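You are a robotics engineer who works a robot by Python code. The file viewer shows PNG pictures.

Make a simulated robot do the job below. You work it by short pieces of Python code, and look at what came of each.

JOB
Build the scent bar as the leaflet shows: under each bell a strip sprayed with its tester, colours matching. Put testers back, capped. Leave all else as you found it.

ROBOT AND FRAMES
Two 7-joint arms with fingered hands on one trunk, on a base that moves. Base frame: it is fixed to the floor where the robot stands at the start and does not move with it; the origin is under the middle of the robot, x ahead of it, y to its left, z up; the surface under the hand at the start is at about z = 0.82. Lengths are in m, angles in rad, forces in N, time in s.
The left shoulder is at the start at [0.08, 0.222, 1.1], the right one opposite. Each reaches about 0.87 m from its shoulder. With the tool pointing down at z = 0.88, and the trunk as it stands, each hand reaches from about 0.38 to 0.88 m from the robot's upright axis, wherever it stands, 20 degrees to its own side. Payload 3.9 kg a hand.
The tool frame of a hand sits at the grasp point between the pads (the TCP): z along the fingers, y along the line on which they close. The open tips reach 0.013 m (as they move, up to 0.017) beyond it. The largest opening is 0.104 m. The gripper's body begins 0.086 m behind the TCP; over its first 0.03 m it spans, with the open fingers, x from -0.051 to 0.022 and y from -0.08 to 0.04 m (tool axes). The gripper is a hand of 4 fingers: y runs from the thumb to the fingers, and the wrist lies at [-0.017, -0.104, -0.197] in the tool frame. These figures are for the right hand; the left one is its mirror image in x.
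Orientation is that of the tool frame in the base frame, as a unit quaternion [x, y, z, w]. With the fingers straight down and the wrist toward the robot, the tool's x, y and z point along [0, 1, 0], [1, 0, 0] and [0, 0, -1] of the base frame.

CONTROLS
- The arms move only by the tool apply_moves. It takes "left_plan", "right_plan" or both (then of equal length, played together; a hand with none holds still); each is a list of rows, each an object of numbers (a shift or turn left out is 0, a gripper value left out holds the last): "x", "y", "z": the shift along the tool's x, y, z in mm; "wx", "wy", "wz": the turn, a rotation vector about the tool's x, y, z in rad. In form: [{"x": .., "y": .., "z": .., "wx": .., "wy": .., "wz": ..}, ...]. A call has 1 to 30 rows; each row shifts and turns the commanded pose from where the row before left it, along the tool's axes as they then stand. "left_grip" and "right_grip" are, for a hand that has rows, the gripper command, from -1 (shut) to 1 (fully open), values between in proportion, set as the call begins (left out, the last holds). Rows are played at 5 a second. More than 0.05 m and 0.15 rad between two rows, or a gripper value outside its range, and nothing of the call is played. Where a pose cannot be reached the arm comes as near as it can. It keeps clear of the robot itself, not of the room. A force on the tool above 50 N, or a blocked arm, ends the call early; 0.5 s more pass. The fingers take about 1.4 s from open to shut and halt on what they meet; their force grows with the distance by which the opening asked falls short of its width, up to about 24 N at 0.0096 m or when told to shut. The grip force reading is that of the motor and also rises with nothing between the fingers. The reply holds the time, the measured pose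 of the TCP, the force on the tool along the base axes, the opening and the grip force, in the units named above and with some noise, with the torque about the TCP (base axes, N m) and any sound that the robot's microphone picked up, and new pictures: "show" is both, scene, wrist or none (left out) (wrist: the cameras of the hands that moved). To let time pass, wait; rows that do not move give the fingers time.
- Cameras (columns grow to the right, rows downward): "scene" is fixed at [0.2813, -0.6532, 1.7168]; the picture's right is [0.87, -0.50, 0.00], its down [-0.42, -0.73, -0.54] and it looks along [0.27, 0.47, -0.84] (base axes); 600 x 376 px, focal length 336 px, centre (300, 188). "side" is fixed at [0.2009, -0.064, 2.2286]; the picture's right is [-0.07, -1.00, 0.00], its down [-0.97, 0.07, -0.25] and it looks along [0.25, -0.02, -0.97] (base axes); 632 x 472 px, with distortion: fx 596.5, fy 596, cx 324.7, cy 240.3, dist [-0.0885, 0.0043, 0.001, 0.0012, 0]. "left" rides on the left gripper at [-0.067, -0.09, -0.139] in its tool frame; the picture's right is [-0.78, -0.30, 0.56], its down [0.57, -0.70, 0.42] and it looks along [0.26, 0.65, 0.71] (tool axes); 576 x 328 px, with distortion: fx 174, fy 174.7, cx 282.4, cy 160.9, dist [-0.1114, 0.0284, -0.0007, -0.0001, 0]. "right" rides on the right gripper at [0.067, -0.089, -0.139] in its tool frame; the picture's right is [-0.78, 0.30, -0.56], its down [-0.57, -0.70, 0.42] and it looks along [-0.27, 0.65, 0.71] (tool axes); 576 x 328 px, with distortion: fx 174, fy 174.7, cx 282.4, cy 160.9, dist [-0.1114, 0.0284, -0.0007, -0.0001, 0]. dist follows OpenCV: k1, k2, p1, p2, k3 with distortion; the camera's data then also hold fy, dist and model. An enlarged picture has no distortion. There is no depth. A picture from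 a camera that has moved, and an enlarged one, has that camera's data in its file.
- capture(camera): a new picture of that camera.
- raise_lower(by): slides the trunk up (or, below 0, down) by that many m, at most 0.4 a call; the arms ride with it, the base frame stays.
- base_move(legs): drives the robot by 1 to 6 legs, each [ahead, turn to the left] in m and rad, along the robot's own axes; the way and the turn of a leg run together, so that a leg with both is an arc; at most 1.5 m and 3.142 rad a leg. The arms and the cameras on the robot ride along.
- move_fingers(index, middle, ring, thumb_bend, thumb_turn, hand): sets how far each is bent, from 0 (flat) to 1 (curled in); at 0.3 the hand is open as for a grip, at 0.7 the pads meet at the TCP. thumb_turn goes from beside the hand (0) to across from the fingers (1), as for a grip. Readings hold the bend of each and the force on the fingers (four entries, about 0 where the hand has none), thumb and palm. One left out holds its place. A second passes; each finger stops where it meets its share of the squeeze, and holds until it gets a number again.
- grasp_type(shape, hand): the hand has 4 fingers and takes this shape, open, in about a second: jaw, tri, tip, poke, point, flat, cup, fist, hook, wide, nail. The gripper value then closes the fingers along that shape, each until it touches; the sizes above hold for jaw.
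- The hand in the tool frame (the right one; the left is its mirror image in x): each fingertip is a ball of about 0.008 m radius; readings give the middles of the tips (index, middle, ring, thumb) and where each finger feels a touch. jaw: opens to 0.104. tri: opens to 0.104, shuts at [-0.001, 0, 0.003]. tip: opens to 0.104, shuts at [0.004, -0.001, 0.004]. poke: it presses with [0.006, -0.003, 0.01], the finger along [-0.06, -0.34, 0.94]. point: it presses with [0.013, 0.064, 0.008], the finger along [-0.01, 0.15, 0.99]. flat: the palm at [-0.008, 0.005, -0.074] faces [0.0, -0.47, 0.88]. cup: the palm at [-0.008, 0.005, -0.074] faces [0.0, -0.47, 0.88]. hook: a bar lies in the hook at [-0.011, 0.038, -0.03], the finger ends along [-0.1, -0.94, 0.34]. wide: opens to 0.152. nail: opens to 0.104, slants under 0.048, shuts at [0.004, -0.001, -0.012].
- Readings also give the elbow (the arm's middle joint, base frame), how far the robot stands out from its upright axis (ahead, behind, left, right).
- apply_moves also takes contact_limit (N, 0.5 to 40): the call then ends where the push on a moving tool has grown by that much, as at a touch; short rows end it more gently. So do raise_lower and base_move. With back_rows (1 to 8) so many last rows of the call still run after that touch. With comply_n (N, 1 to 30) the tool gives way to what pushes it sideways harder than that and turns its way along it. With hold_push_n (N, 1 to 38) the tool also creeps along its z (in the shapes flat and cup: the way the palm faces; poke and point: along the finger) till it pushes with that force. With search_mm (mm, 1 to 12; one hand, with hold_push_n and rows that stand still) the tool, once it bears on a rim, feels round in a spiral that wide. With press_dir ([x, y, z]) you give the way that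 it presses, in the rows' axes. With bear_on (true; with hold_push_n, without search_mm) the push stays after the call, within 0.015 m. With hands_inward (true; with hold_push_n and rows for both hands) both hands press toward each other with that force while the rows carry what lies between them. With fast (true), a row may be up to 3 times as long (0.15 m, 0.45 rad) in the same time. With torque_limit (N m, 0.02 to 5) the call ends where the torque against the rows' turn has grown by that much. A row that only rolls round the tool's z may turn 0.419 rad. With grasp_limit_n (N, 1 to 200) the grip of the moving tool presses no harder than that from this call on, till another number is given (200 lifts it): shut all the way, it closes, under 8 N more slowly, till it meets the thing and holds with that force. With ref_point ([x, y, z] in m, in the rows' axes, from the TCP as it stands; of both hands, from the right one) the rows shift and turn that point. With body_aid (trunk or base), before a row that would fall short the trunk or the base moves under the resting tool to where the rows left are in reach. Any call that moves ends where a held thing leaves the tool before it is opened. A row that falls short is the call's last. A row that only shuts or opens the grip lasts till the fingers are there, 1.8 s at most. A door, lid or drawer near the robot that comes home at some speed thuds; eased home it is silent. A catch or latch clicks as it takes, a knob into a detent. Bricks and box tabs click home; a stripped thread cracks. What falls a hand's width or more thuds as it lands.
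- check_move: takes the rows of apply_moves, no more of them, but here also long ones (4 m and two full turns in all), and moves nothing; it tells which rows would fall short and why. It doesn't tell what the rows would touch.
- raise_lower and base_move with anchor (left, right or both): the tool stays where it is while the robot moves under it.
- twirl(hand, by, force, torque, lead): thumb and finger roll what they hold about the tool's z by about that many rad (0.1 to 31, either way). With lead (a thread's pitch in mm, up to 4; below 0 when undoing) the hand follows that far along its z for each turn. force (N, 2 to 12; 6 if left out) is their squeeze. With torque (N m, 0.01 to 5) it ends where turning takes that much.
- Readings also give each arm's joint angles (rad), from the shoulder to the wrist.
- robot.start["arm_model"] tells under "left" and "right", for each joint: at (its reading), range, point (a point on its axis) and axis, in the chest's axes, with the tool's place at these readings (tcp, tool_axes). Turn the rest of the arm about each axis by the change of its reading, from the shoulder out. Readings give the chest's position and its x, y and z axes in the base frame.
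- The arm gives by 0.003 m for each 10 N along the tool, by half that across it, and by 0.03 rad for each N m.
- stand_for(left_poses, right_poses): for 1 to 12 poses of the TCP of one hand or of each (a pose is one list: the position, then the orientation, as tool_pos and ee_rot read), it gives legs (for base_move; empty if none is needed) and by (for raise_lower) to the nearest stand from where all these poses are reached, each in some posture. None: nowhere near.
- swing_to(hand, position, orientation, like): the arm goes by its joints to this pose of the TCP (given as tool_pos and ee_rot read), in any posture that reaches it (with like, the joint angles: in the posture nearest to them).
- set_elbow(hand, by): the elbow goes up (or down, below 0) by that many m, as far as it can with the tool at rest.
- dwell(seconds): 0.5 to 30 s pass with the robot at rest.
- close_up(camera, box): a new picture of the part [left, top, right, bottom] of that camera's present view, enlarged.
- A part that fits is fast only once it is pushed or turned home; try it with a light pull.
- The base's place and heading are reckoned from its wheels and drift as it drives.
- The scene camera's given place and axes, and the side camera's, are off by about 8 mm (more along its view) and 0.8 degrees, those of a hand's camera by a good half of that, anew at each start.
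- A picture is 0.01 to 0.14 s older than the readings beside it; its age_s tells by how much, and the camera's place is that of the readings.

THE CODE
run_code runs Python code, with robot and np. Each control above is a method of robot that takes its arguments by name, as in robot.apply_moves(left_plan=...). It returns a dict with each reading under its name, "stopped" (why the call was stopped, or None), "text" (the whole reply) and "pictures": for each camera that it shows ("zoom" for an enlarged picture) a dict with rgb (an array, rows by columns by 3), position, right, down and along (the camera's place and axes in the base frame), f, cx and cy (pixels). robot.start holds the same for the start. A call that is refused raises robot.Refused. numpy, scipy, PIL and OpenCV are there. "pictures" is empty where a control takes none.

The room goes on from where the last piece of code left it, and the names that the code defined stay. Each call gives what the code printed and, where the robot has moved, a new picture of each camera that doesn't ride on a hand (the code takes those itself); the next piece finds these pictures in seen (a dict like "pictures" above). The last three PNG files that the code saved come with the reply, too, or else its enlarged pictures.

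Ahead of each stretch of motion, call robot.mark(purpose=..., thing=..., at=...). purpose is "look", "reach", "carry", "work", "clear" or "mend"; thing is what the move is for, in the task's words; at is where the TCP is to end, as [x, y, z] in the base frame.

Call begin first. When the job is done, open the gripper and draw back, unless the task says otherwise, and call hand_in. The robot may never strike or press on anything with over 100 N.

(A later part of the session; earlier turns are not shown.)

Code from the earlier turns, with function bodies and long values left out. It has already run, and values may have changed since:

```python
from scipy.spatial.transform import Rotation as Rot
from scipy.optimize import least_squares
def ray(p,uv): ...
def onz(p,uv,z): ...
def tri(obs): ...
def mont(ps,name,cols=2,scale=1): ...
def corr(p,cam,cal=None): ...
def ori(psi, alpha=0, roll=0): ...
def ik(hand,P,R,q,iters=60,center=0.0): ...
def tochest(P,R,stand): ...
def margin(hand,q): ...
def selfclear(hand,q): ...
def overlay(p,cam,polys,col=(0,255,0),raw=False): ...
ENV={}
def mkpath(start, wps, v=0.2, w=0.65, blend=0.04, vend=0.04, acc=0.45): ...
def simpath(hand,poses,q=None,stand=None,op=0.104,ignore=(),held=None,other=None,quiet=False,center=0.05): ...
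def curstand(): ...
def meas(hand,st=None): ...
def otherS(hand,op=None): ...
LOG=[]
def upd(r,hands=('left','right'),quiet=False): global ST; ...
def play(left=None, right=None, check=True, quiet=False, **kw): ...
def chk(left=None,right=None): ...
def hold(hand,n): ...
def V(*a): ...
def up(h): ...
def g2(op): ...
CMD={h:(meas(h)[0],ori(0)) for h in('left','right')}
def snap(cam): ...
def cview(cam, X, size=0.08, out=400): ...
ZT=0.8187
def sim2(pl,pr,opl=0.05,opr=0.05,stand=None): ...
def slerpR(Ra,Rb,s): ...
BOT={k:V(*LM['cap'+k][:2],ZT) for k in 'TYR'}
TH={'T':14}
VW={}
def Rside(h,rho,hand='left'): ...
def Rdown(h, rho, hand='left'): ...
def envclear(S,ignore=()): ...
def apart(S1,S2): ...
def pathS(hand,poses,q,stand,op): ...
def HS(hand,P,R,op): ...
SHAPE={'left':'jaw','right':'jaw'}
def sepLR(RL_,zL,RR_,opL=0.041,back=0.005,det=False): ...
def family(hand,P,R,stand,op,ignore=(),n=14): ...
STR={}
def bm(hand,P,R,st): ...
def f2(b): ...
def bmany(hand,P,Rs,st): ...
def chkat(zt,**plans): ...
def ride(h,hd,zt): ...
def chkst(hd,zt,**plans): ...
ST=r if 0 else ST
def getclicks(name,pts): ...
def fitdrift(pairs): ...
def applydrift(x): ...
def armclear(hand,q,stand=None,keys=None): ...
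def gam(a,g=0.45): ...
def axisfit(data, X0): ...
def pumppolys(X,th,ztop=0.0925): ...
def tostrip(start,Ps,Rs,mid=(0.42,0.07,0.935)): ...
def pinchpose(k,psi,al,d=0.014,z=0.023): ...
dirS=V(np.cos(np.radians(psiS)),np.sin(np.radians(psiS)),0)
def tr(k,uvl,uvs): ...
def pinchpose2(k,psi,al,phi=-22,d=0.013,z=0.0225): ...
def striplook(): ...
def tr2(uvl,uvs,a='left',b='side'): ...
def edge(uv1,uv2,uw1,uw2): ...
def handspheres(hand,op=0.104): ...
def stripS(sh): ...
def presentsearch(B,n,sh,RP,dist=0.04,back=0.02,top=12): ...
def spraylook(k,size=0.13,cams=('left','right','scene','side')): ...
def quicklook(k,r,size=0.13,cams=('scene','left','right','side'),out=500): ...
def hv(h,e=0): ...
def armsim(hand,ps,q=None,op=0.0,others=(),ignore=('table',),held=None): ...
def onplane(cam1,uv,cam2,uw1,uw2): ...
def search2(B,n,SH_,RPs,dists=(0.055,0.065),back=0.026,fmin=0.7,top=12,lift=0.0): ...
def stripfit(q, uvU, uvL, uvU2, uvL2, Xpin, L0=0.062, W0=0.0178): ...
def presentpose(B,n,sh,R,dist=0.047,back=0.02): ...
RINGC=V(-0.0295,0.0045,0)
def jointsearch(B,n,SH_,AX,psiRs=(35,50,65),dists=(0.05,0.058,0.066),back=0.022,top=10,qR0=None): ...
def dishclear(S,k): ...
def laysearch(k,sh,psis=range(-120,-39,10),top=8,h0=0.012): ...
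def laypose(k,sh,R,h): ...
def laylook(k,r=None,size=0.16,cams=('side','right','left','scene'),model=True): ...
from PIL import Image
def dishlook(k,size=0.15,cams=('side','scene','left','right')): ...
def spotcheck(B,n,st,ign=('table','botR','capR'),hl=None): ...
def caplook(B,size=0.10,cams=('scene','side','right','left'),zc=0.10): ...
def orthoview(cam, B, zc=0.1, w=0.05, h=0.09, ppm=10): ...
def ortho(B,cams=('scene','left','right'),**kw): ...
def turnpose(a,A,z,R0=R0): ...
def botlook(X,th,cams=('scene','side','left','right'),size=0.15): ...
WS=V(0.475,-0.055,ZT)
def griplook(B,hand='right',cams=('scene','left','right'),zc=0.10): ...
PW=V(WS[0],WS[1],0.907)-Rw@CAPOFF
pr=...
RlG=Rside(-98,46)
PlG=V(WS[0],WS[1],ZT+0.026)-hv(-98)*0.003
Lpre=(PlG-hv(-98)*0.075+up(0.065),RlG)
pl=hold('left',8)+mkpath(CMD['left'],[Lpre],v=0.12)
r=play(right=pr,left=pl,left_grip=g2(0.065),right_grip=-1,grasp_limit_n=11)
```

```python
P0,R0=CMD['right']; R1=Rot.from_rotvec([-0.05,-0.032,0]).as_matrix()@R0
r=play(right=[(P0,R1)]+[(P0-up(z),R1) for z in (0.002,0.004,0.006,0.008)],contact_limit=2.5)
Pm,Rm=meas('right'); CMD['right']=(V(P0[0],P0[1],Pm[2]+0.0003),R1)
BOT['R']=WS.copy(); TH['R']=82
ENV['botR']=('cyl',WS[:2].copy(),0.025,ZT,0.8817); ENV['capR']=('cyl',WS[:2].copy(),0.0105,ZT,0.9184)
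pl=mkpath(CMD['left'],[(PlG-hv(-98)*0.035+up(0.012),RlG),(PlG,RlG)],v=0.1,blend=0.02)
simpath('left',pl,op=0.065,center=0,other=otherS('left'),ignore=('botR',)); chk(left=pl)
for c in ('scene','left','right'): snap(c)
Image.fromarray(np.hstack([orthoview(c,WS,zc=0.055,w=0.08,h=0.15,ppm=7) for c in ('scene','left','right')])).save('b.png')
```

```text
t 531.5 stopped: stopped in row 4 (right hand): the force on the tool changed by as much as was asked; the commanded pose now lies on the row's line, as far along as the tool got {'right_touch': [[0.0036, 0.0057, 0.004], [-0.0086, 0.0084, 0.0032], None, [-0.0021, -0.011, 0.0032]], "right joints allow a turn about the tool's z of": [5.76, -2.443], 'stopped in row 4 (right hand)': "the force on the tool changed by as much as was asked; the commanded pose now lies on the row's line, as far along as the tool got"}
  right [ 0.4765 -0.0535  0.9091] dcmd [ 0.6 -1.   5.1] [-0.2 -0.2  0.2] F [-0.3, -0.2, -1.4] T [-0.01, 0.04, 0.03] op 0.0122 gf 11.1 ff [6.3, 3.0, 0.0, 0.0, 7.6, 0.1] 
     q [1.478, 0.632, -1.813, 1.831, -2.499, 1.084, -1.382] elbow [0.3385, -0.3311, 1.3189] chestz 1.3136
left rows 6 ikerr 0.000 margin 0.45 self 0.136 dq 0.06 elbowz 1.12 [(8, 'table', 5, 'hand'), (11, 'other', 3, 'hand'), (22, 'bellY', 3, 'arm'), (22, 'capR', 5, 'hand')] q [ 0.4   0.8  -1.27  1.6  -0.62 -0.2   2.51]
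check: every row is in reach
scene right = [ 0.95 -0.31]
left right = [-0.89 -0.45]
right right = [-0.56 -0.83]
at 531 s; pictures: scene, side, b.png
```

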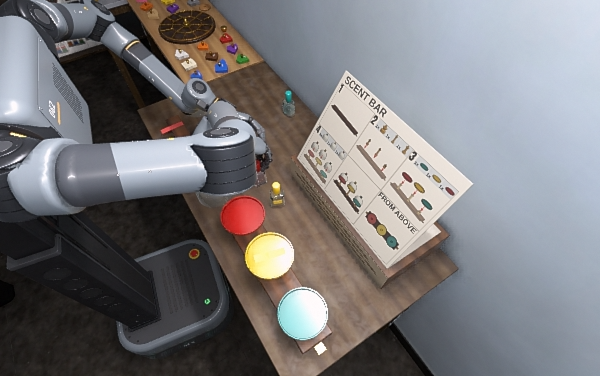

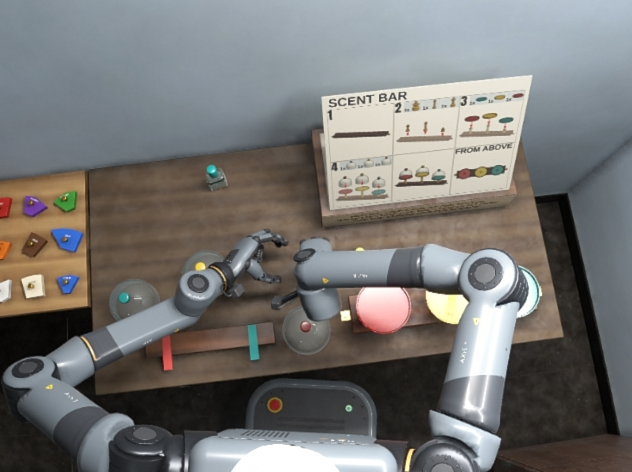

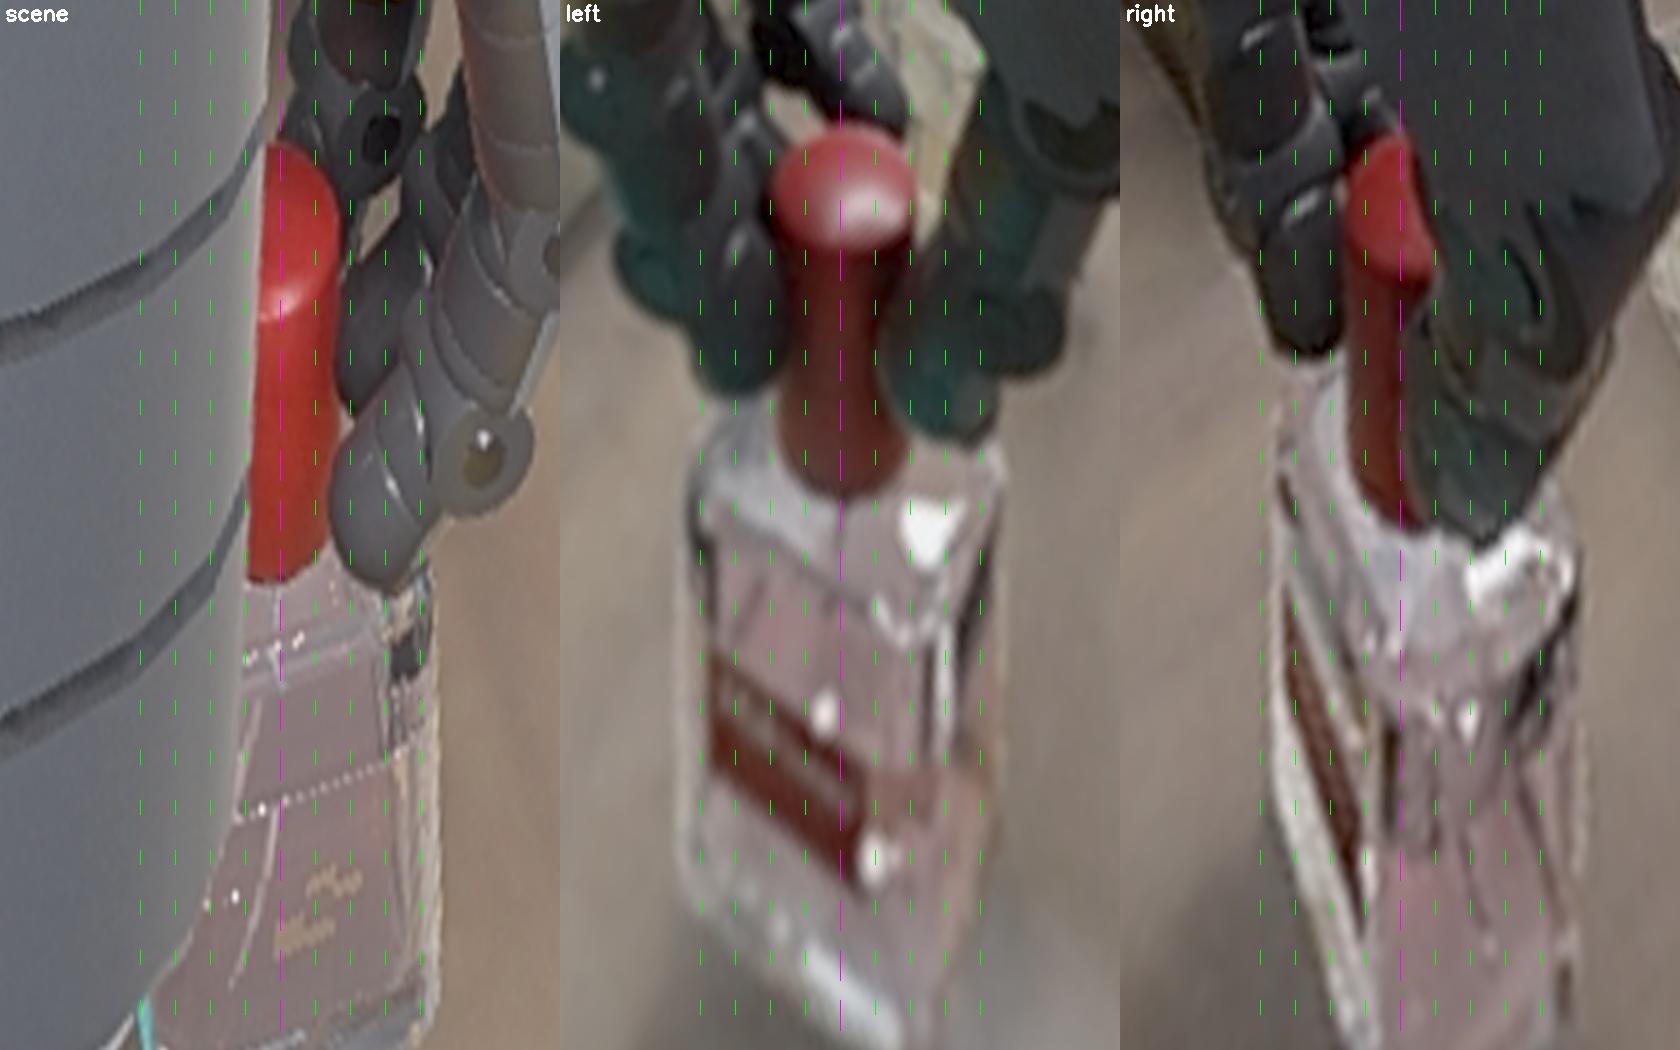

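```python
robot.mark(purpose='reach',thing='red tester',at=[float(x) for x in PlG])
P0,R1=CMD['right']
PlG2=PlG+V(-0.001,-0.001,0.001)
pl=mkpath(CMD['left'],[(PlG2-hv(-98)*0.035+up(0.012),RlG),(PlG2,RlG)],v=0.1,blend=0.02)
r=play(left=pl,right=[(P0-up(0.0012),R1)],contact_limit=6)
Pm,Rm=meas('left'); print(Pm+np.array(ST['left_fingertips'])@Rm.T)
botlook(WS,82,size=0.13)
```

```text
t 536.1 stopped: None {'right_touch': [[0.0043, 0.0059, 0.0036], [-0.0094, 0.0093, 0.0041], None, [-0.0022, -0.0104, 0.0029]], "left joints allow a turn about the tool's z of": [5.236, -0.698], "right joints allow a turn about the tool's z of": [5.76, -2.443]}
  left [ 0.4747 -0.0527  0.8438] dcmd [ 0.3  0.3 -1.9] [ 0.3 -0.   0.1] F [-0.3, 0.4, 0.2] T [0.0, -0.01, 0.0] op 0.0644 gf 0.1 ff [0.1, 0.1, 0.0, 0.0, 0.0, 0.1] 
     q [0.384, 0.799, -1.264, 1.606, -0.593, -0.208, 2.457] elbow [0.2284, 0.3801, 1.1169] chestz 1.3136
  right [ 0.4761 -0.0532  0.9087] dcmd [ 0.2 -0.7  0.5] [-0.1 -0.2  0.2] F [0.5, -0.6, 2.9] T [0.03, -0.02, 0.0] op 0.0118 gf 10.6 ff [6.3, 3.4, 0.1, 0.0, 7.7, 0.1] 
     q [1.477, 0.63, -1.813, 1.829, -2.501, 1.086, -1.381] elbow [0.3385, -0.3311, 1.3189] chestz 1.3136
[[ 0.5133 -0.0684  0.8476]
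 [ 0.5149 -0.0539  0.8334]
 [ 0.4756  0.0069  0.8602]
 [ 0.4334 -0.0498  0.8421]]
at 536 s; pictures: scene, side, b.png
```

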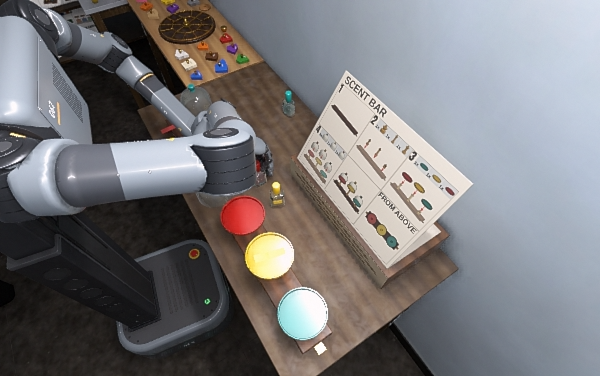

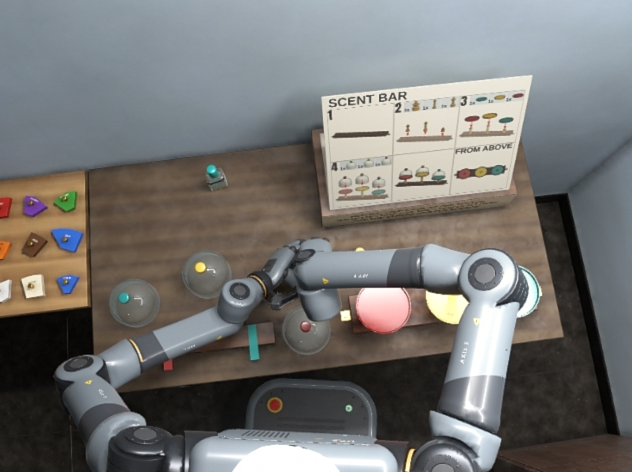

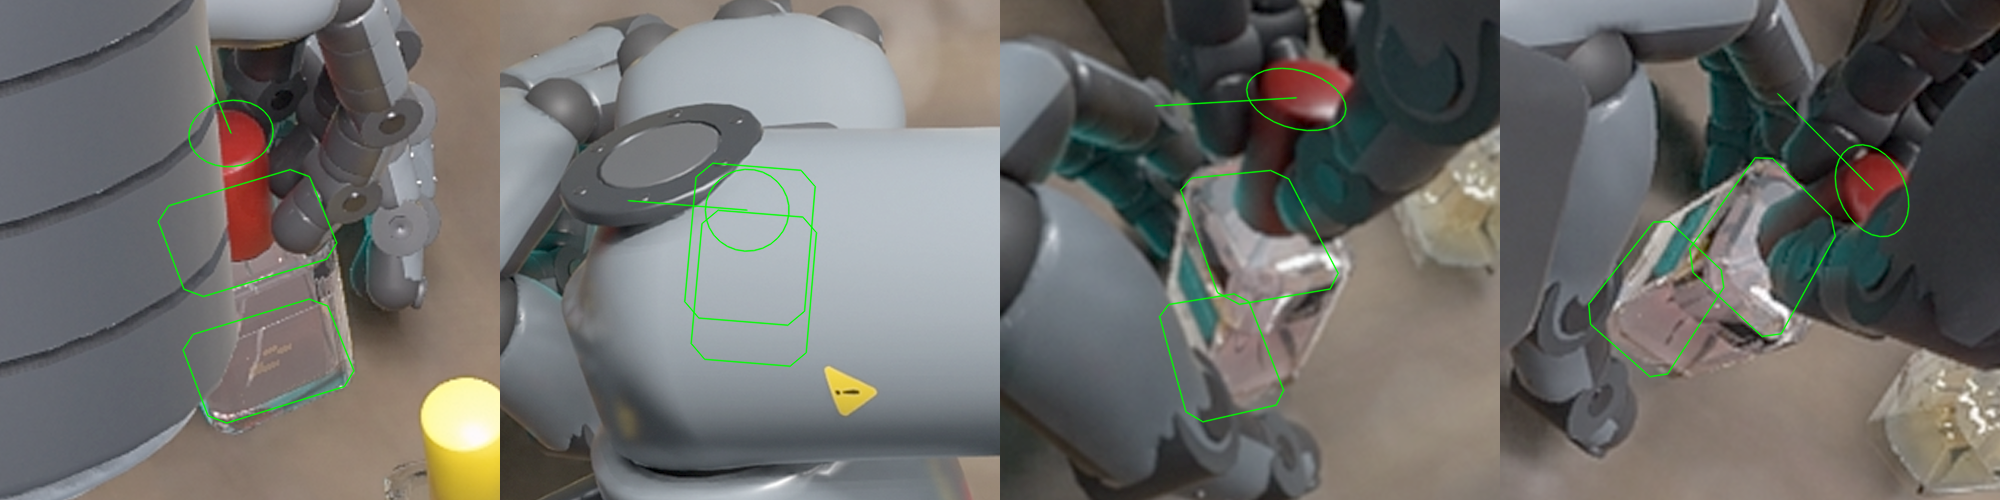

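```python
P,R=CMD['left']
robot.mark(purpose='work',thing='red tester cap',at=[float(x) for x in CMD['right'][0]+up(0.045)])
r=play(left=[(P+hv(-98)*0.0015,R)]*5,left_grip=-1,grasp_limit_n=18)
print(ST['left_touch'],ST['left_fingertips'])
```

```text
t 537.6 stopped: None {'left_mean force': [0.58, -0.13, -0.02], 'left_touch': [None, [0.0108, 0.0222, 0.0046], None, [0.0008, -0.0185, 0.0017]], 'right_mean force': [0.05, -0.35, 1.51], 'right_touch': [[0.0044, 0.0053, 0.0042], [-0.0098, 0.0085, 0.0028], None, [-0.0016, -0.0109, 0.0032]], "left joints allow a turn about the tool's z of": [5.236, -0.698]}
  left [ 0.4742 -0.0542  0.8439] dcmd [-0.   0.3 -1.8] [ 0.3 -0.1 -0.1] F [0.4, 0.5, -0.3] T [0.01, -0.02, -0.01] op 0.0409 gf 15.8 ff [0.1, 1.3, 0.0, 0.0, 1.1, 0.1] 
     q [0.387, 0.792, -1.267, 1.604, -0.59, -0.213, 2.456] elbow [0.2325, 0.3794, 1.1151] chestz 1.3136
[None, [0.0108, 0.0222, 0.0046], None, [0.0008, -0.0185, 0.0017]] [[-0.0096, 0.031, 0.0036], [0.0109, 0.029, 0.004], [0.0296, -0.0073, -0.0538], [0.0001, -0.0269, 0.0032]]
at 538 s; pictures: scene, side
```

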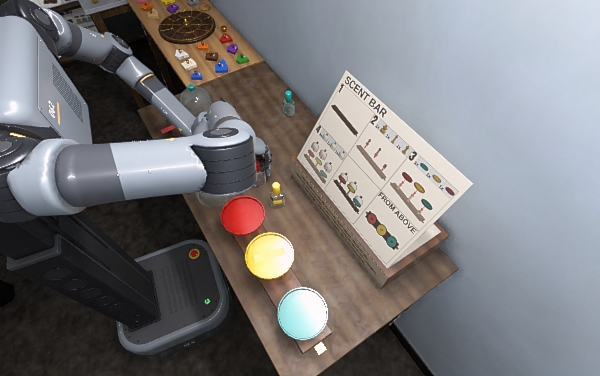

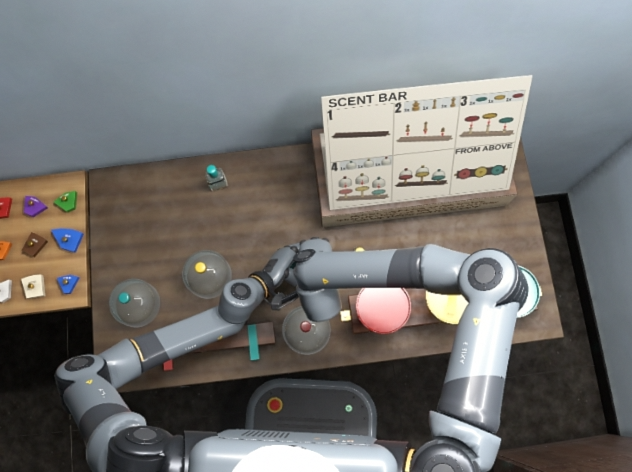

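```python
r=robot.dwell(seconds=0.5); upd(r)
if ST['left_finger forces'][4]>9:
    P0,R1=CMD['right']; PCAP=(P0.copy(),R1.copy())
    r=play(right=[(P0+up(z),R1) for z in (0.003,0.006,0.009,0.012,0.016,0.021,0.028,0.036,0.043)],contact_limit=15)
    upd(r,hands=('left',))
    for c in ('scene','left','right'): snap(c)
    Image.fromarray(np.hstack([orthoview(c,WS,zc=0.09,w=0.06,h=0.12,ppm=8) for c in ('scene','left','right')])).save('b.png')
```

```text
t 538.1 stopped: None {'left_mean force': [-0.2, -0.33, 0.09], 'left_touch': [[-0.0097, 0.0228, 0.004], [0.0102, 0.0229, 0.0042], None, [0.0001, -0.0199, 0.0021]], 'right_mean force': [-0.33, 0.0, 0.96], 'right_touch': [[0.0044, 0.0063, 0.0036], [-0.0089, 0.0082, 0.003], None, [-0.0023, -0.0104, 0.0028]]}
  left [ 0.4742 -0.0544  0.8436] dcmd [-0.   0.1 -2.1] [ 0.2 -0.2 -0. ] F [0.0, 0.3, 0.8] T [0.0, -0.02, 0.03] op 0.0382 gf 17.5 ff [6.9, 9.6, 0.0, 0.0, 16.3, 0.1] 
     q [0.387, 0.792, -1.267, 1.604, -0.592, -0.213, 2.456] elbow [0.2325, 0.3794, 1.1151] chestz 1.3136
  right [ 0.4757 -0.0527  0.9066] dcmd [-0.2 -0.2 -1.6] [-0.2 -0.2  0. ] F [-0.9, 0.6, 1.6] T [0.03, 0.01, -0.03] op 0.0118 gf 10.5 ff [6.2, 2.8, 0.0, 0.0, 7.8, 0.1] 
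     q [1.477, 0.63, -1.813, 1.829, -2.501, 1.086, -1.381] elbow [0.3385, -0.3311, 1.3189] chestz 1.3136
t 540.6 stopped: None {'left_touch': [[-0.0099, 0.0226, 0.0034], [0.0111, 0.0215, 0.0044], None, [0.0006, -0.0201, 0.0019]], 'right_touch': [[0.0042, 0.0057, 0.0041], [-0.0088, 0.0089, 0.0046], None, [-0.0024, -0.0103, 0.0035]], "right joints allow a turn about the tool's z of": [5.76, -0.873], 'heard': 'pop'}
  right [ 0.4756 -0.0518  0.9504] dcmd [-0.3  0.7 -0.8] [-0.2 -0.2  0.2] F [0.4, -0.9, 0.2] T [-0.01, 0.0, 0.0] op 0.0115 gf 11.1 ff [6.1, 3.1, 0.1, 0.0, 7.7, 0.0] 
     q [1.552, 0.695, -1.778, 1.908, -2.414, 1.112, -1.419] elbow [0.3321, -0.34, 1.3473] chestz 1.3136
t 540.6 stopped: None {'left_touch': [[-0.0099, 0.0226, 0.0034], [0.0111, 0.0215, 0.0044], None, [0.0006, -0.0201, 0.0019]], 'right_touch': [[0.0042, 0.0057, 0.0041], [-0.0088, 0.0089, 0.0046], None, [-0.0024, -0.0103, 0.0035]], "right joints allow a turn about the tool's z of": [5.76, -0.873], 'heard': 'pop'}
  left [ 0.4743 -0.0544  0.8436] dcmd [ 0.1  0.1 -2.1] [ 0.3 -0.   0.1] F [0.2, -0.6, -0.3] T [-0.04, 0.02, 0.02] op 0.0373 gf 17.9 ff [7.0, 9.6, 0.1, 0.1, 16.7, 0.0] 
     q [0.387, 0.792, -1.267, 1.604, -0.59, -0.211, 2.456] elbow [0.2325, 0.3794, 1.1151] chestz 1.3136
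scene right = [ 0.95 -0.31]
left right = [-0.62 -0.78]
right right = [-0.57 -0.82]
at 541 s; pictures: scene, side, b.png
```

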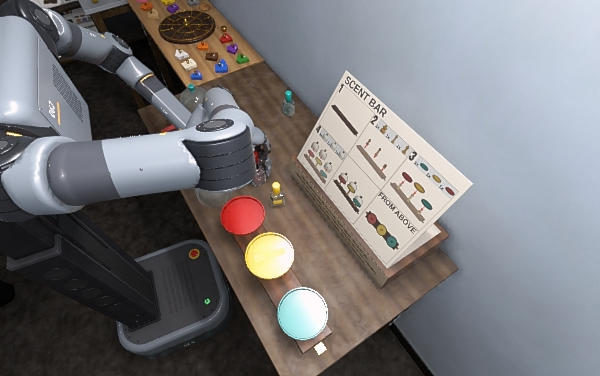

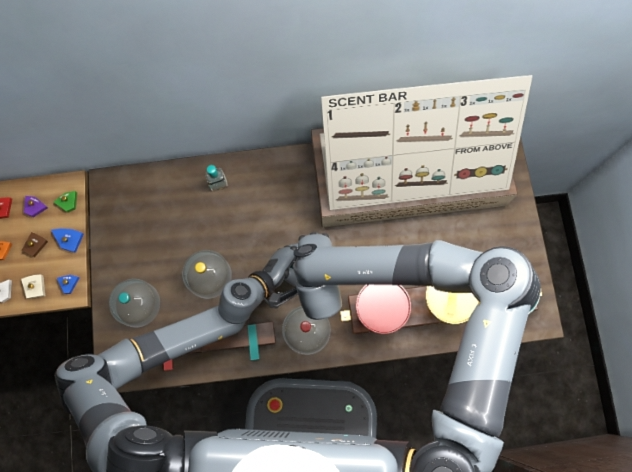

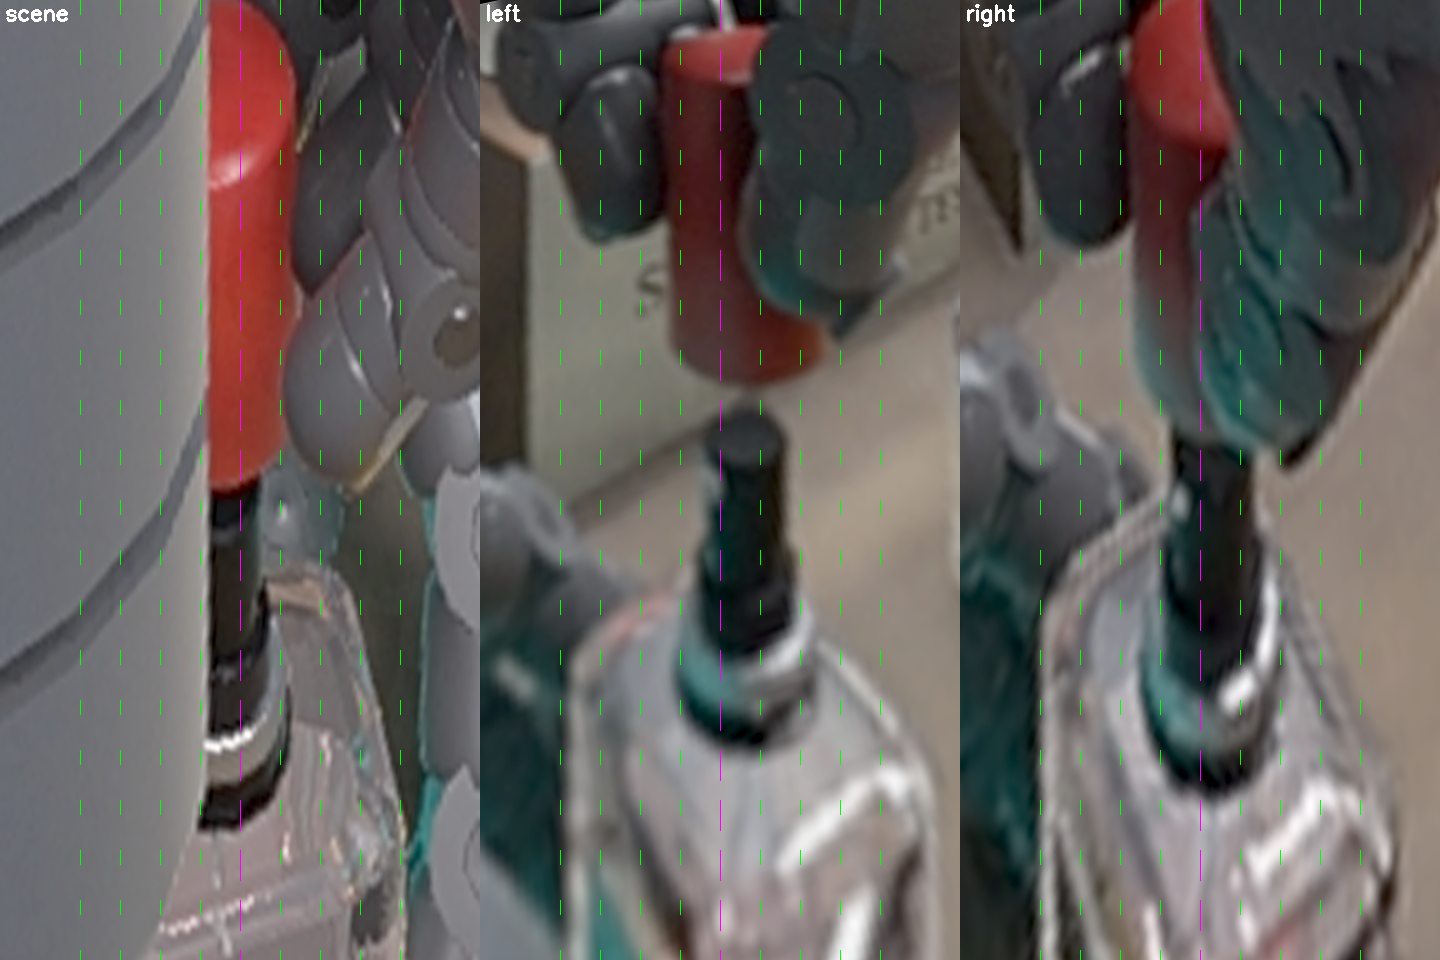

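```python
def capcentre():
    T=np.array(ST['right_fingertips'])[[0,1,3],:2]
    s=least_squares(lambda x:np.linalg.norm(T-x[:2],axis=1)-x[2],[0,0,0.016]); return V(s.x[0],s.x[1],0)
print(capcentre(),ST['right_fingertips'])
CAPR=capcentre(); AXR=CMD['right'][0]+CMD['right'][1]@(CAPR+V(0,0,0.003)); print('axis in right-arm cmd coords',AXR)
ENV['capR']=('cyl',WS[:2].copy(),0.009,ZT,0.9147)
SHAPE['left']='tip'
Pp,Rp=pinchpose2('R',-35,50,-22,0.014,0.0228); Ppre=Pp-dirS*0.02
P0,R0=CMD['left']
pl1=mkpath(CMD['left'],[(P0-hv(-98)*0.035+up(0.015),R0),(P0-hv(-98)*0.08+up(0.09),R0),(V(0.36,0.2,1.0),slerpR(R0,Rp,0.6)),(Ppre+up(0.10),Rp),(Ppre+up(0.066),Rp)],v=0.2,blend=0.03)
pl2=mkpath(pl1[-1],[(Ppre,Rp),(Pp,Rp)],v=0.06,blend=0.005)
SHAPE['left']='tri'; simpath('left',pl1,op=0.065,center=0,other=otherS('left'),ignore=('botR',))
SHAPE['left']='tip'; simpath('left',pl1+pl2,op=0.014,center=0,ignore=('botR',)); chk(left=pl1+pl2)
for ps in (50,60,70):
    Rr=ori(ps); Pr=V(AXR[0],AXR[1],0.93)-Rr@RINGC
    pr=mkpath(CMD['right'],[(Pr+up(0.025),Rr),(Pr,Rr),(Pr-up(0.025),Rr)],blend=0.01)
    print(ps); simpath('right',pr,op=0.011,center=0); chk(right=pr)
```

```text
[-0.0034 -0.0006  0.    ] [[0.0088, 0.0102, 0.0038], [-0.0108, 0.0139, 0.0035], [-0.0298, 0.0075, -0.0004], [-0.0003, -0.0166, 0.0032]]
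axis in right-arm cmd coords [ 0.4755 -0.056   0.9484]
left rows 16 ikerr 0.000 margin 0.04 self 0.001 dq 0.35 elbowz 1.12 [(15, 'table', 0, 'hand'), (23, 'capR', 0, 'hand'), (26, 'other', 2, 'hand'), (30, 'bellY', 0, 'arm')] q [-1.03  0.02  0.29  1.77 -0.78  1.09  1.15]
left rows 24 ikerr 0.000 margin 0.04 self 0.001 dq 0.35 elbowz 1.11 [(-1, 'capR', 0, 'hand'), (4, 'table', 22, 'hand'), (10, 'rail', 23, 'hand'), (30, 'bellY', 0, 'arm')] q [-0.88  0.01  0.27  1.54 -0.78  1.11  1.03]
check: every row is in reach
50
right rows 10 ikerr 0.000 margin 0.44 self 0.125 dq 0.15 elbowz 1.35 [(-8, 'capR', 9, 'hand'), (12, 'botR', 9, 'hand')] q [ 1.62  0.73 -2.04  1.79 -2.3   0.29 -2.14]
check: every row is in reach
60
right rows 11 ikerr 0.000 margin 0.26 self 0.107 dq 0.21 elbowz 1.35 [(-8, 'capR', 10, 'hand'), (12, 'botR', 10, 'hand')] q [ 1.76  0.63 -2.24  1.72 -2.12  0.03 -2.31]
check: every row is in reach
70
right rows 13 ikerr 0.000 margin 0.12 self 0.093 dq 0.20 elbowz 1.35 [(-9, 'capR', 12, 'hand'), (12, 'botR', 12, 'hand')] q [ 1.89  0.49 -2.41  1.66 -2.12 -0.2  -2.29]
check: every row is in reach
at 541 s; pictures: scene, side
```

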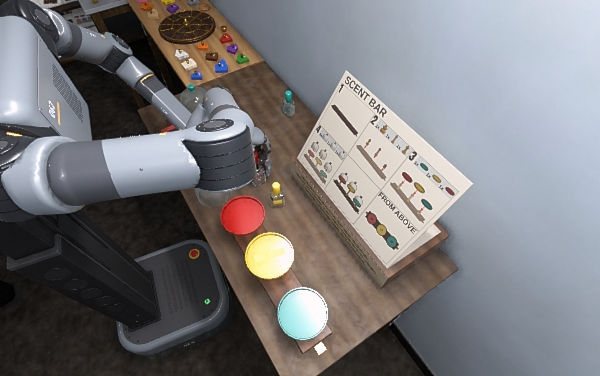

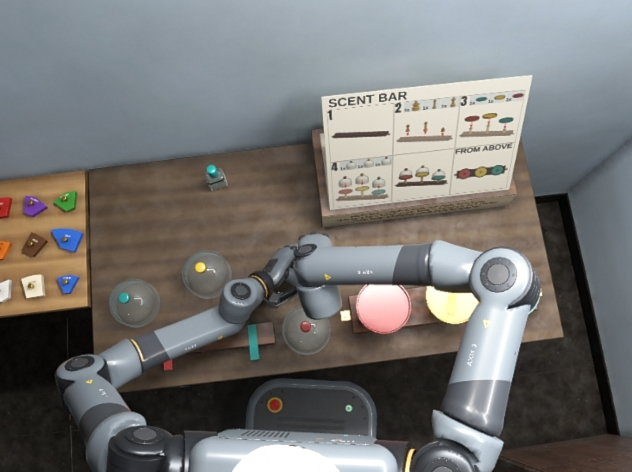

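```python
def trace(hand,ps,center=0.0,every=2):
    q=np.array(ST[hand+'_joint angles']); st=curstand()
    for i,(P,R) in enumerate(ps):
        q,e=ik(hand,*tochest(P,R,st),q,12,center)
        if i%every==0 or i==len(ps)-1: print(i,np.round(P,3),np.round(q,2),'m %.2f self %.3f'%(margin(hand,q),selfclear(hand,q)))
trace('left',pl1+pl2)
print(bm('left',Pp,Rp,curstand()))
for l in LOG[::-1]:
    if isinstance(l,dict) and 'left_tool_pos' in l and l['left_tool_pos'][2]<0.85 and l['left_tool_pos'][0]<0.3: print(l['t'],l['left_tool_pos'],l['left_joint angles'],l['left_elbow']); break
```

```text
0 [ 0.476 -0.04   0.852] [ 0.38  0.84 -1.25  1.64 -0.58 -0.19  2.46] m 0.54 self 0.142
2 [0.483 0.006 0.904] [ 0.43  1.07 -1.26  1.83 -0.51 -0.18  2.5 ] m 0.50 self 0.167
4 [0.463 0.057 0.947] [ 0.23  1.27 -1.08  2.03 -0.63 -0.19  2.53] m 0.47 self 0.179
6 [0.419 0.117 0.97 ] [-0.41  1.23 -0.49  2.14 -1.04 -0.1   2.59] m 0.37 self 0.131
8 [0.376 0.178 0.992] [-0.9   0.65 -0.    2.22 -1.22  0.31  2.23] m 0.25 self 0.097
10 [0.328 0.234 0.983] [-1.08  0.24  0.13  2.17 -1.04  0.65  1.7 ] m 0.07 self 0.038
12 [0.277 0.287 0.956] [-1.11  0.05  0.25  2.   -0.86  0.94  1.34] m 0.04 self 0.005
14 [0.254 0.311 0.922] [-1.06  0.01  0.29  1.82 -0.78  1.08  1.17] m 0.09 self 0.002
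16 [0.254 0.311 0.899] [-1.01  0.02  0.29  1.74 -0.78  1.1   1.13] m 0.14 self 0.004
18 [0.254 0.311 0.877] [-0.97  0.02  0.29  1.65 -0.77  1.11  1.09] m 0.18 self 0.006
20 [0.254 0.311 0.855] [-0.92  0.02  0.29  1.57 -0.76  1.13  1.04] m 0.23 self 0.009
22 [0.262 0.305 0.843] [-0.89  0.02  0.28  1.53 -0.77  1.13  1.02] m 0.27 self 0.009
23 [0.27  0.299 0.843] [-0.88  0.01  0.27  1.54 -0.78  1.11  1.03] m 0.27 self 0.008
(np.float64(0.6214799325700007), array([-0.3168,  1.3587, -1.3188,  1.8918,  1.2181,  1.3395, -0.206 ]))
432.8 [0.277, 0.2018, 0.8424] [-0.998, 0.304, -0.269, 1.77, -0.19, 0.759, 0.49] [-0.1436, 0.2855, 1.1492]
at 541 s; pictures: none, as the robot has not moved
```

```python
robot.mark(purpose='reach',thing='red strip',at=[float(x) for x in Pp])
SHAPE['left']='tri'
r=play(left=hold('left',2)+pl1[:3],left_grip=g2(0.065))
snap('left'); im1=orthoview('left',WS,zc=0.08,w=0.06,h=0.07,ppm=10); print(ST['left_opening'])
r=play(left=pl1[3:])
r=robot.grasp_type(shape='tip',hand='left'); upd(r,hands=('left',)); SHAPE['left']='tip'
snap('left'); snap('side')
k='R'
def strippoly(k):
    a,b=STR[k]; a=a.copy(); b=b.copy(); a[2]=0.839; b[2]=0.841; u=(b-a)/np.linalg.norm(b-a); w=V(-u[1],u[0],0)*0.009
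    return np.array([a+w,b+w,b-w,a-w,a+w])
ims=[]
for cam in('left','side'):
    v=cview(cam,STR[k][0]+V(0.02,0,0.002),0.13,700); VW['p',cam]=v; w_=dict(v); w_['rgb']=gam(v['rgb'],0.7); ims.append(overlay(w_,cam,[strippoly(k)]))
mont(ims,'b.png',2,1); Image.fromarray(im1).save('a.png')
```

```text
t 543.2 stopped: None {'right_touch': [[0.0045, 0.0056, 0.0034], [-0.009, 0.009, 0.0042], None, [-0.0028, -0.0113, 0.0029]], "left joints allow a turn about the tool's z of": [6.283, -2.967]}
  left [0.4832 0.0074 0.903 ] dcmd [ 0.5  1.6 -0.9] [ 0.3 -0.   0.1] F [0.1, -0.2, -1.0] T [0.01, 0.01, -0.02] op 0.0634 gf 0.0 ff [0.0, 0.0, 0.0, 0.0, 0.0, 0.0] 
     q [0.433, 1.077, -1.267, 1.827, -0.522, -0.175, 2.513] elbow [0.2314, 0.4321, 1.1761] chestz 1.3135
left right = [-0.87 -0.5 ]
0.0634
t 546.2 stopped: None {'right_touch': [[0.0037, 0.0058, 0.0039], [-0.0083, 0.0076, 0.0037], None, [-0.0031, -0.0111, 0.0034]], "left joints allow a turn about the tool's z of": [3.84, -0.349]}
  left [0.2553 0.312  0.9105] dcmd [1.3 1.4 1.3] [ 0.5 -0.1 -0.2] F [-0.2, 0.3, 0.3] T [0.01, 0.01, 0.01] op 0.0634 gf 0.1 ff [0.0, 0.0, 0.1, 0.0, 0.1, 0.0] 
     q [-1.037, 0.042, 0.279, 1.777, -0.756, 1.073, 1.136] elbow [-0.1509, 0.2267, 1.1431] chestz 1.3136
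t 547.1 stopped: None {'right_touch': [[0.0038, 0.0065, 0.004], [-0.0094, 0.0085, 0.0035], None, [-0.0022, -0.0117, 0.0038]]}
  left [0.255  0.3119 0.9107] dcmd [1.  1.3 1.5] [ 0.5  0.1 -0.2] F [0.3, -0.6, -0.1] T [-0.01, 0.02, 0.01] op 0.1019 gf 0.0 ff [0.0, 0.0, 0.1, 0.0, 0.1, 0.0] 
     q [-1.038, 0.042, 0.279, 1.78, -0.757, 1.07, 1.138] elbow [-0.1508, 0.2261, 1.1444] chestz 1.3136
at 547 s; pictures: scene, side, b.png, a.png
```

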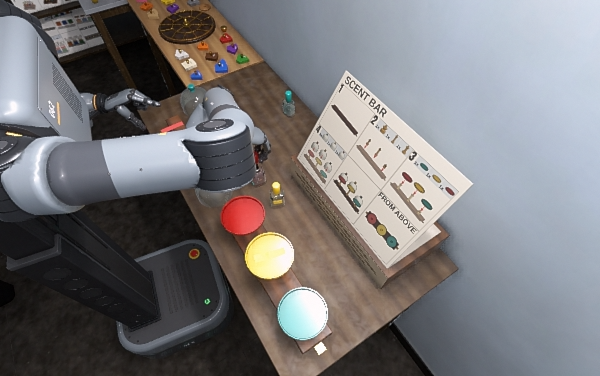

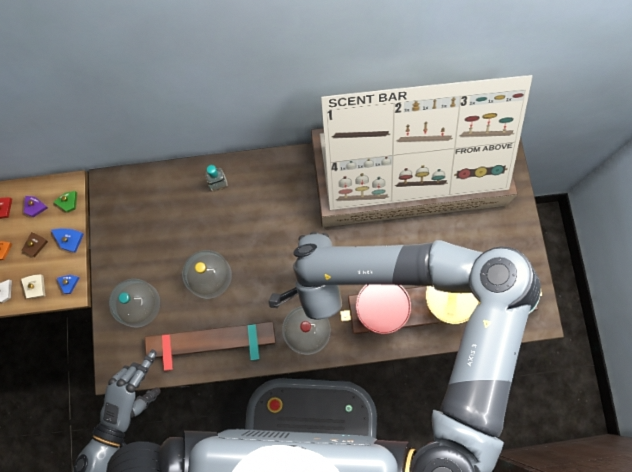

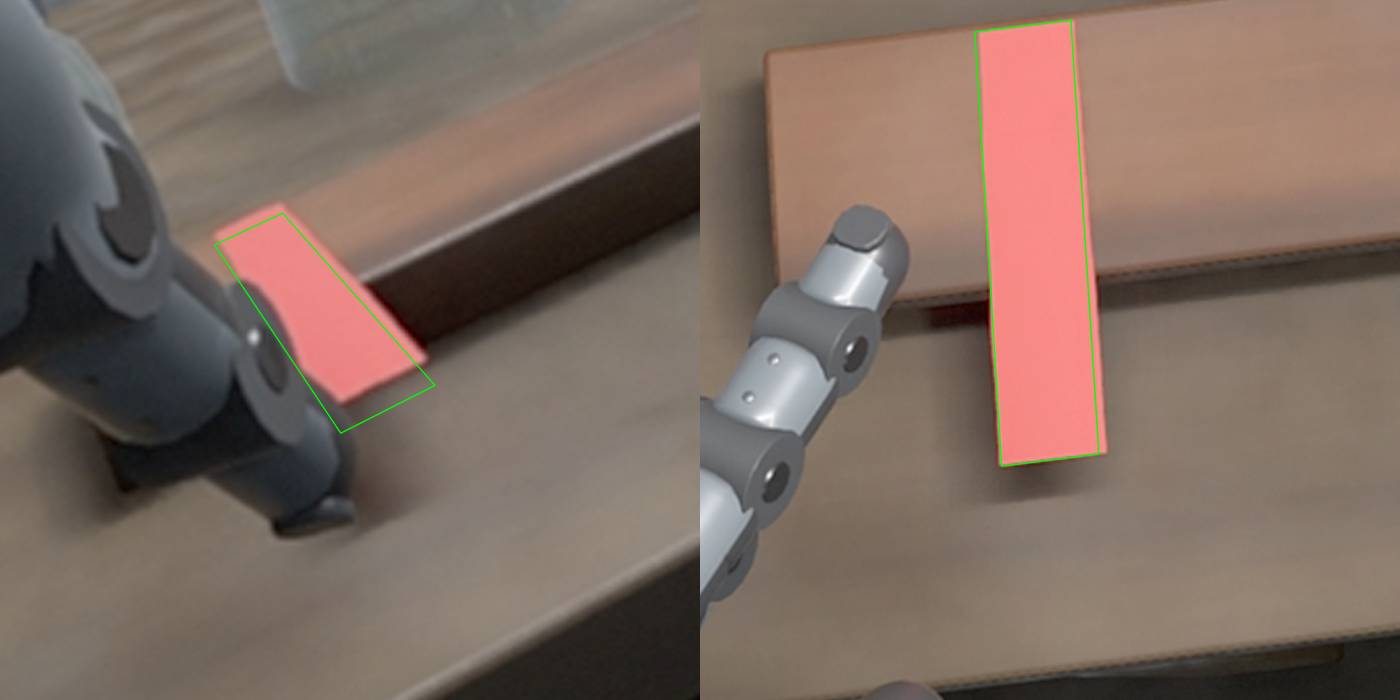

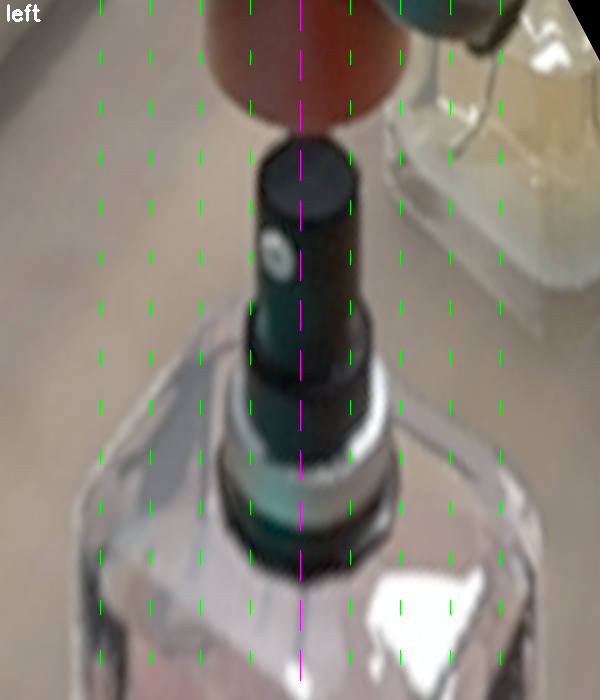

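```python
TH['R']=83
qL=corr(VW['p','left'],'left'); qS=corr(VW['p','side'],'side')
for nm,a,b in (('near R',(427,358),(407,452)),('near L',(342,403),(300,465)),('far R',(280,204),(374,20)),('far L',(214,236),(277,32))):
    print(nm,tri([(qL,a),(qS,b)]))
print('rail edge',[onz(qS,uv,0.8405) for uv in ((400,277),(650,245))])
for uv in ((370,283),(690,121)):
    o,d=ray(qL,uv); A=onz(qS,(400,277),0.8405); B=onz(qS,(650,245),0.8405); n=np.cross(B-A,[0,0,1]); t=(A-o)@n/(d@n); print(o+t*d)
```

```text
near R (array([0.2573, 0.2822, 0.8432]), [np.float64(0.0010727256834360502), np.float64(0.0010727256834361114)])
near L (array([0.2556, 0.3001, 0.844 ]), [np.float64(0.0005055456234439969), np.float64(0.0005055456234440516)])
far R (array([0.3366, 0.2881, 0.8432]), [np.float64(0.0004747363333720939), np.float64(0.0004747363333721465)])
far L (array([0.3353, 0.306 , 0.843 ]), [np.float64(0.00015548363194763695), np.float64(0.00015548363194754376)])
rail edge [array([0.289 , 0.2832, 0.8405]), array([0.2922, 0.2368, 0.8405])]
[0.289  0.2827 0.8424]
[0.2942 0.2064 0.8436]
at 547 s; pictures: none, as the robot has not moved
```

```python
STR['R']=(V(0.2565,0.2912,0.8435),V(0.336,0.297,0.8432))
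Pp,Rp=pinchpose2('R',-35,50,-22,0.014,0.0238); Pp=Pp-V(0.001,0.0013,0); Ppre=Pp-dirS*0.02
P0,_=CMD['left']
r=play(left=[(P0,Rp),(P0-up(0.004),Rp)]+mkpath((P0-up(0.004),Rp),[(Ppre+up(0.012),Rp)],v=0.07,vend=0.03),left_grip=g2(0.014),grasp_limit_n=3)
r=play(left=mkpath(CMD['left'],[(Ppre,Rp),(Pp,Rp)],v=0.03,vend=0.02,blend=0.005),contact_limit=2.5)
striplook(); print(ST['left_fingertips'])
```

```text
t 550.4 stopped: None {'right_touch': [[0.0041, 0.005, 0.0043], [-0.0095, 0.009, 0.0044], None, [-0.0028, -0.0109, 0.0033]], "left joints allow a turn about the tool's z of": [4.014, -0.349]}
  left [0.2529 0.3077 0.8542] dcmd [-0.2 -0.2 -2. ] [ 0.3 -0.1 -0.3] F [0.0, -1.2, 0.0] T [-0.01, -0.01, -0.03] op 0.0136 gf 0.1 ff [0.0, 0.1, 0.0, 0.1, 0.1, 0.0] 
     q [-0.934, 0.042, 0.258, 1.578, -0.733, 1.117, 1.021] elbow [-0.1322, 0.2294, 1.1162] chestz 1.3136
t 552.0 stopped: None {'right_touch': [[0.0044, 0.0052, 0.0037], [-0.0088, 0.0083, 0.003], None, [-0.002, -0.0112, 0.0024]], "left joints allow a turn about the tool's z of": [4.189, -0.524]}
  left [0.2698 0.2971 0.8442] dcmd [0.3 0.6 0. ] [ 0.5 -0.2 -0.2] F [-0.2, -0.5, -0.5] T [0.04, -0.01, -0.02] op 0.0136 gf 0.1 ff [0.0, 0.1, 0.0, 0.1, 0.0, 0.0] 
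     q [-0.89, 0.04, 0.236, 1.553, -0.742, 1.082, 1.005] elbow [-0.1227, 0.2286, 1.111] chestz 1.3138
[[0.2795 0.2876 0.8549]
 [0.2605 0.2962 0.8307]]
[[-0.0082, 0.0148, 0.0033], [0.0107, -0.0034, -0.045], [0.0296, -0.0073, -0.0537], [-0.0002, -0.0161, 0.0033]]
at 552 s; pictures: scene, side, b.png
```

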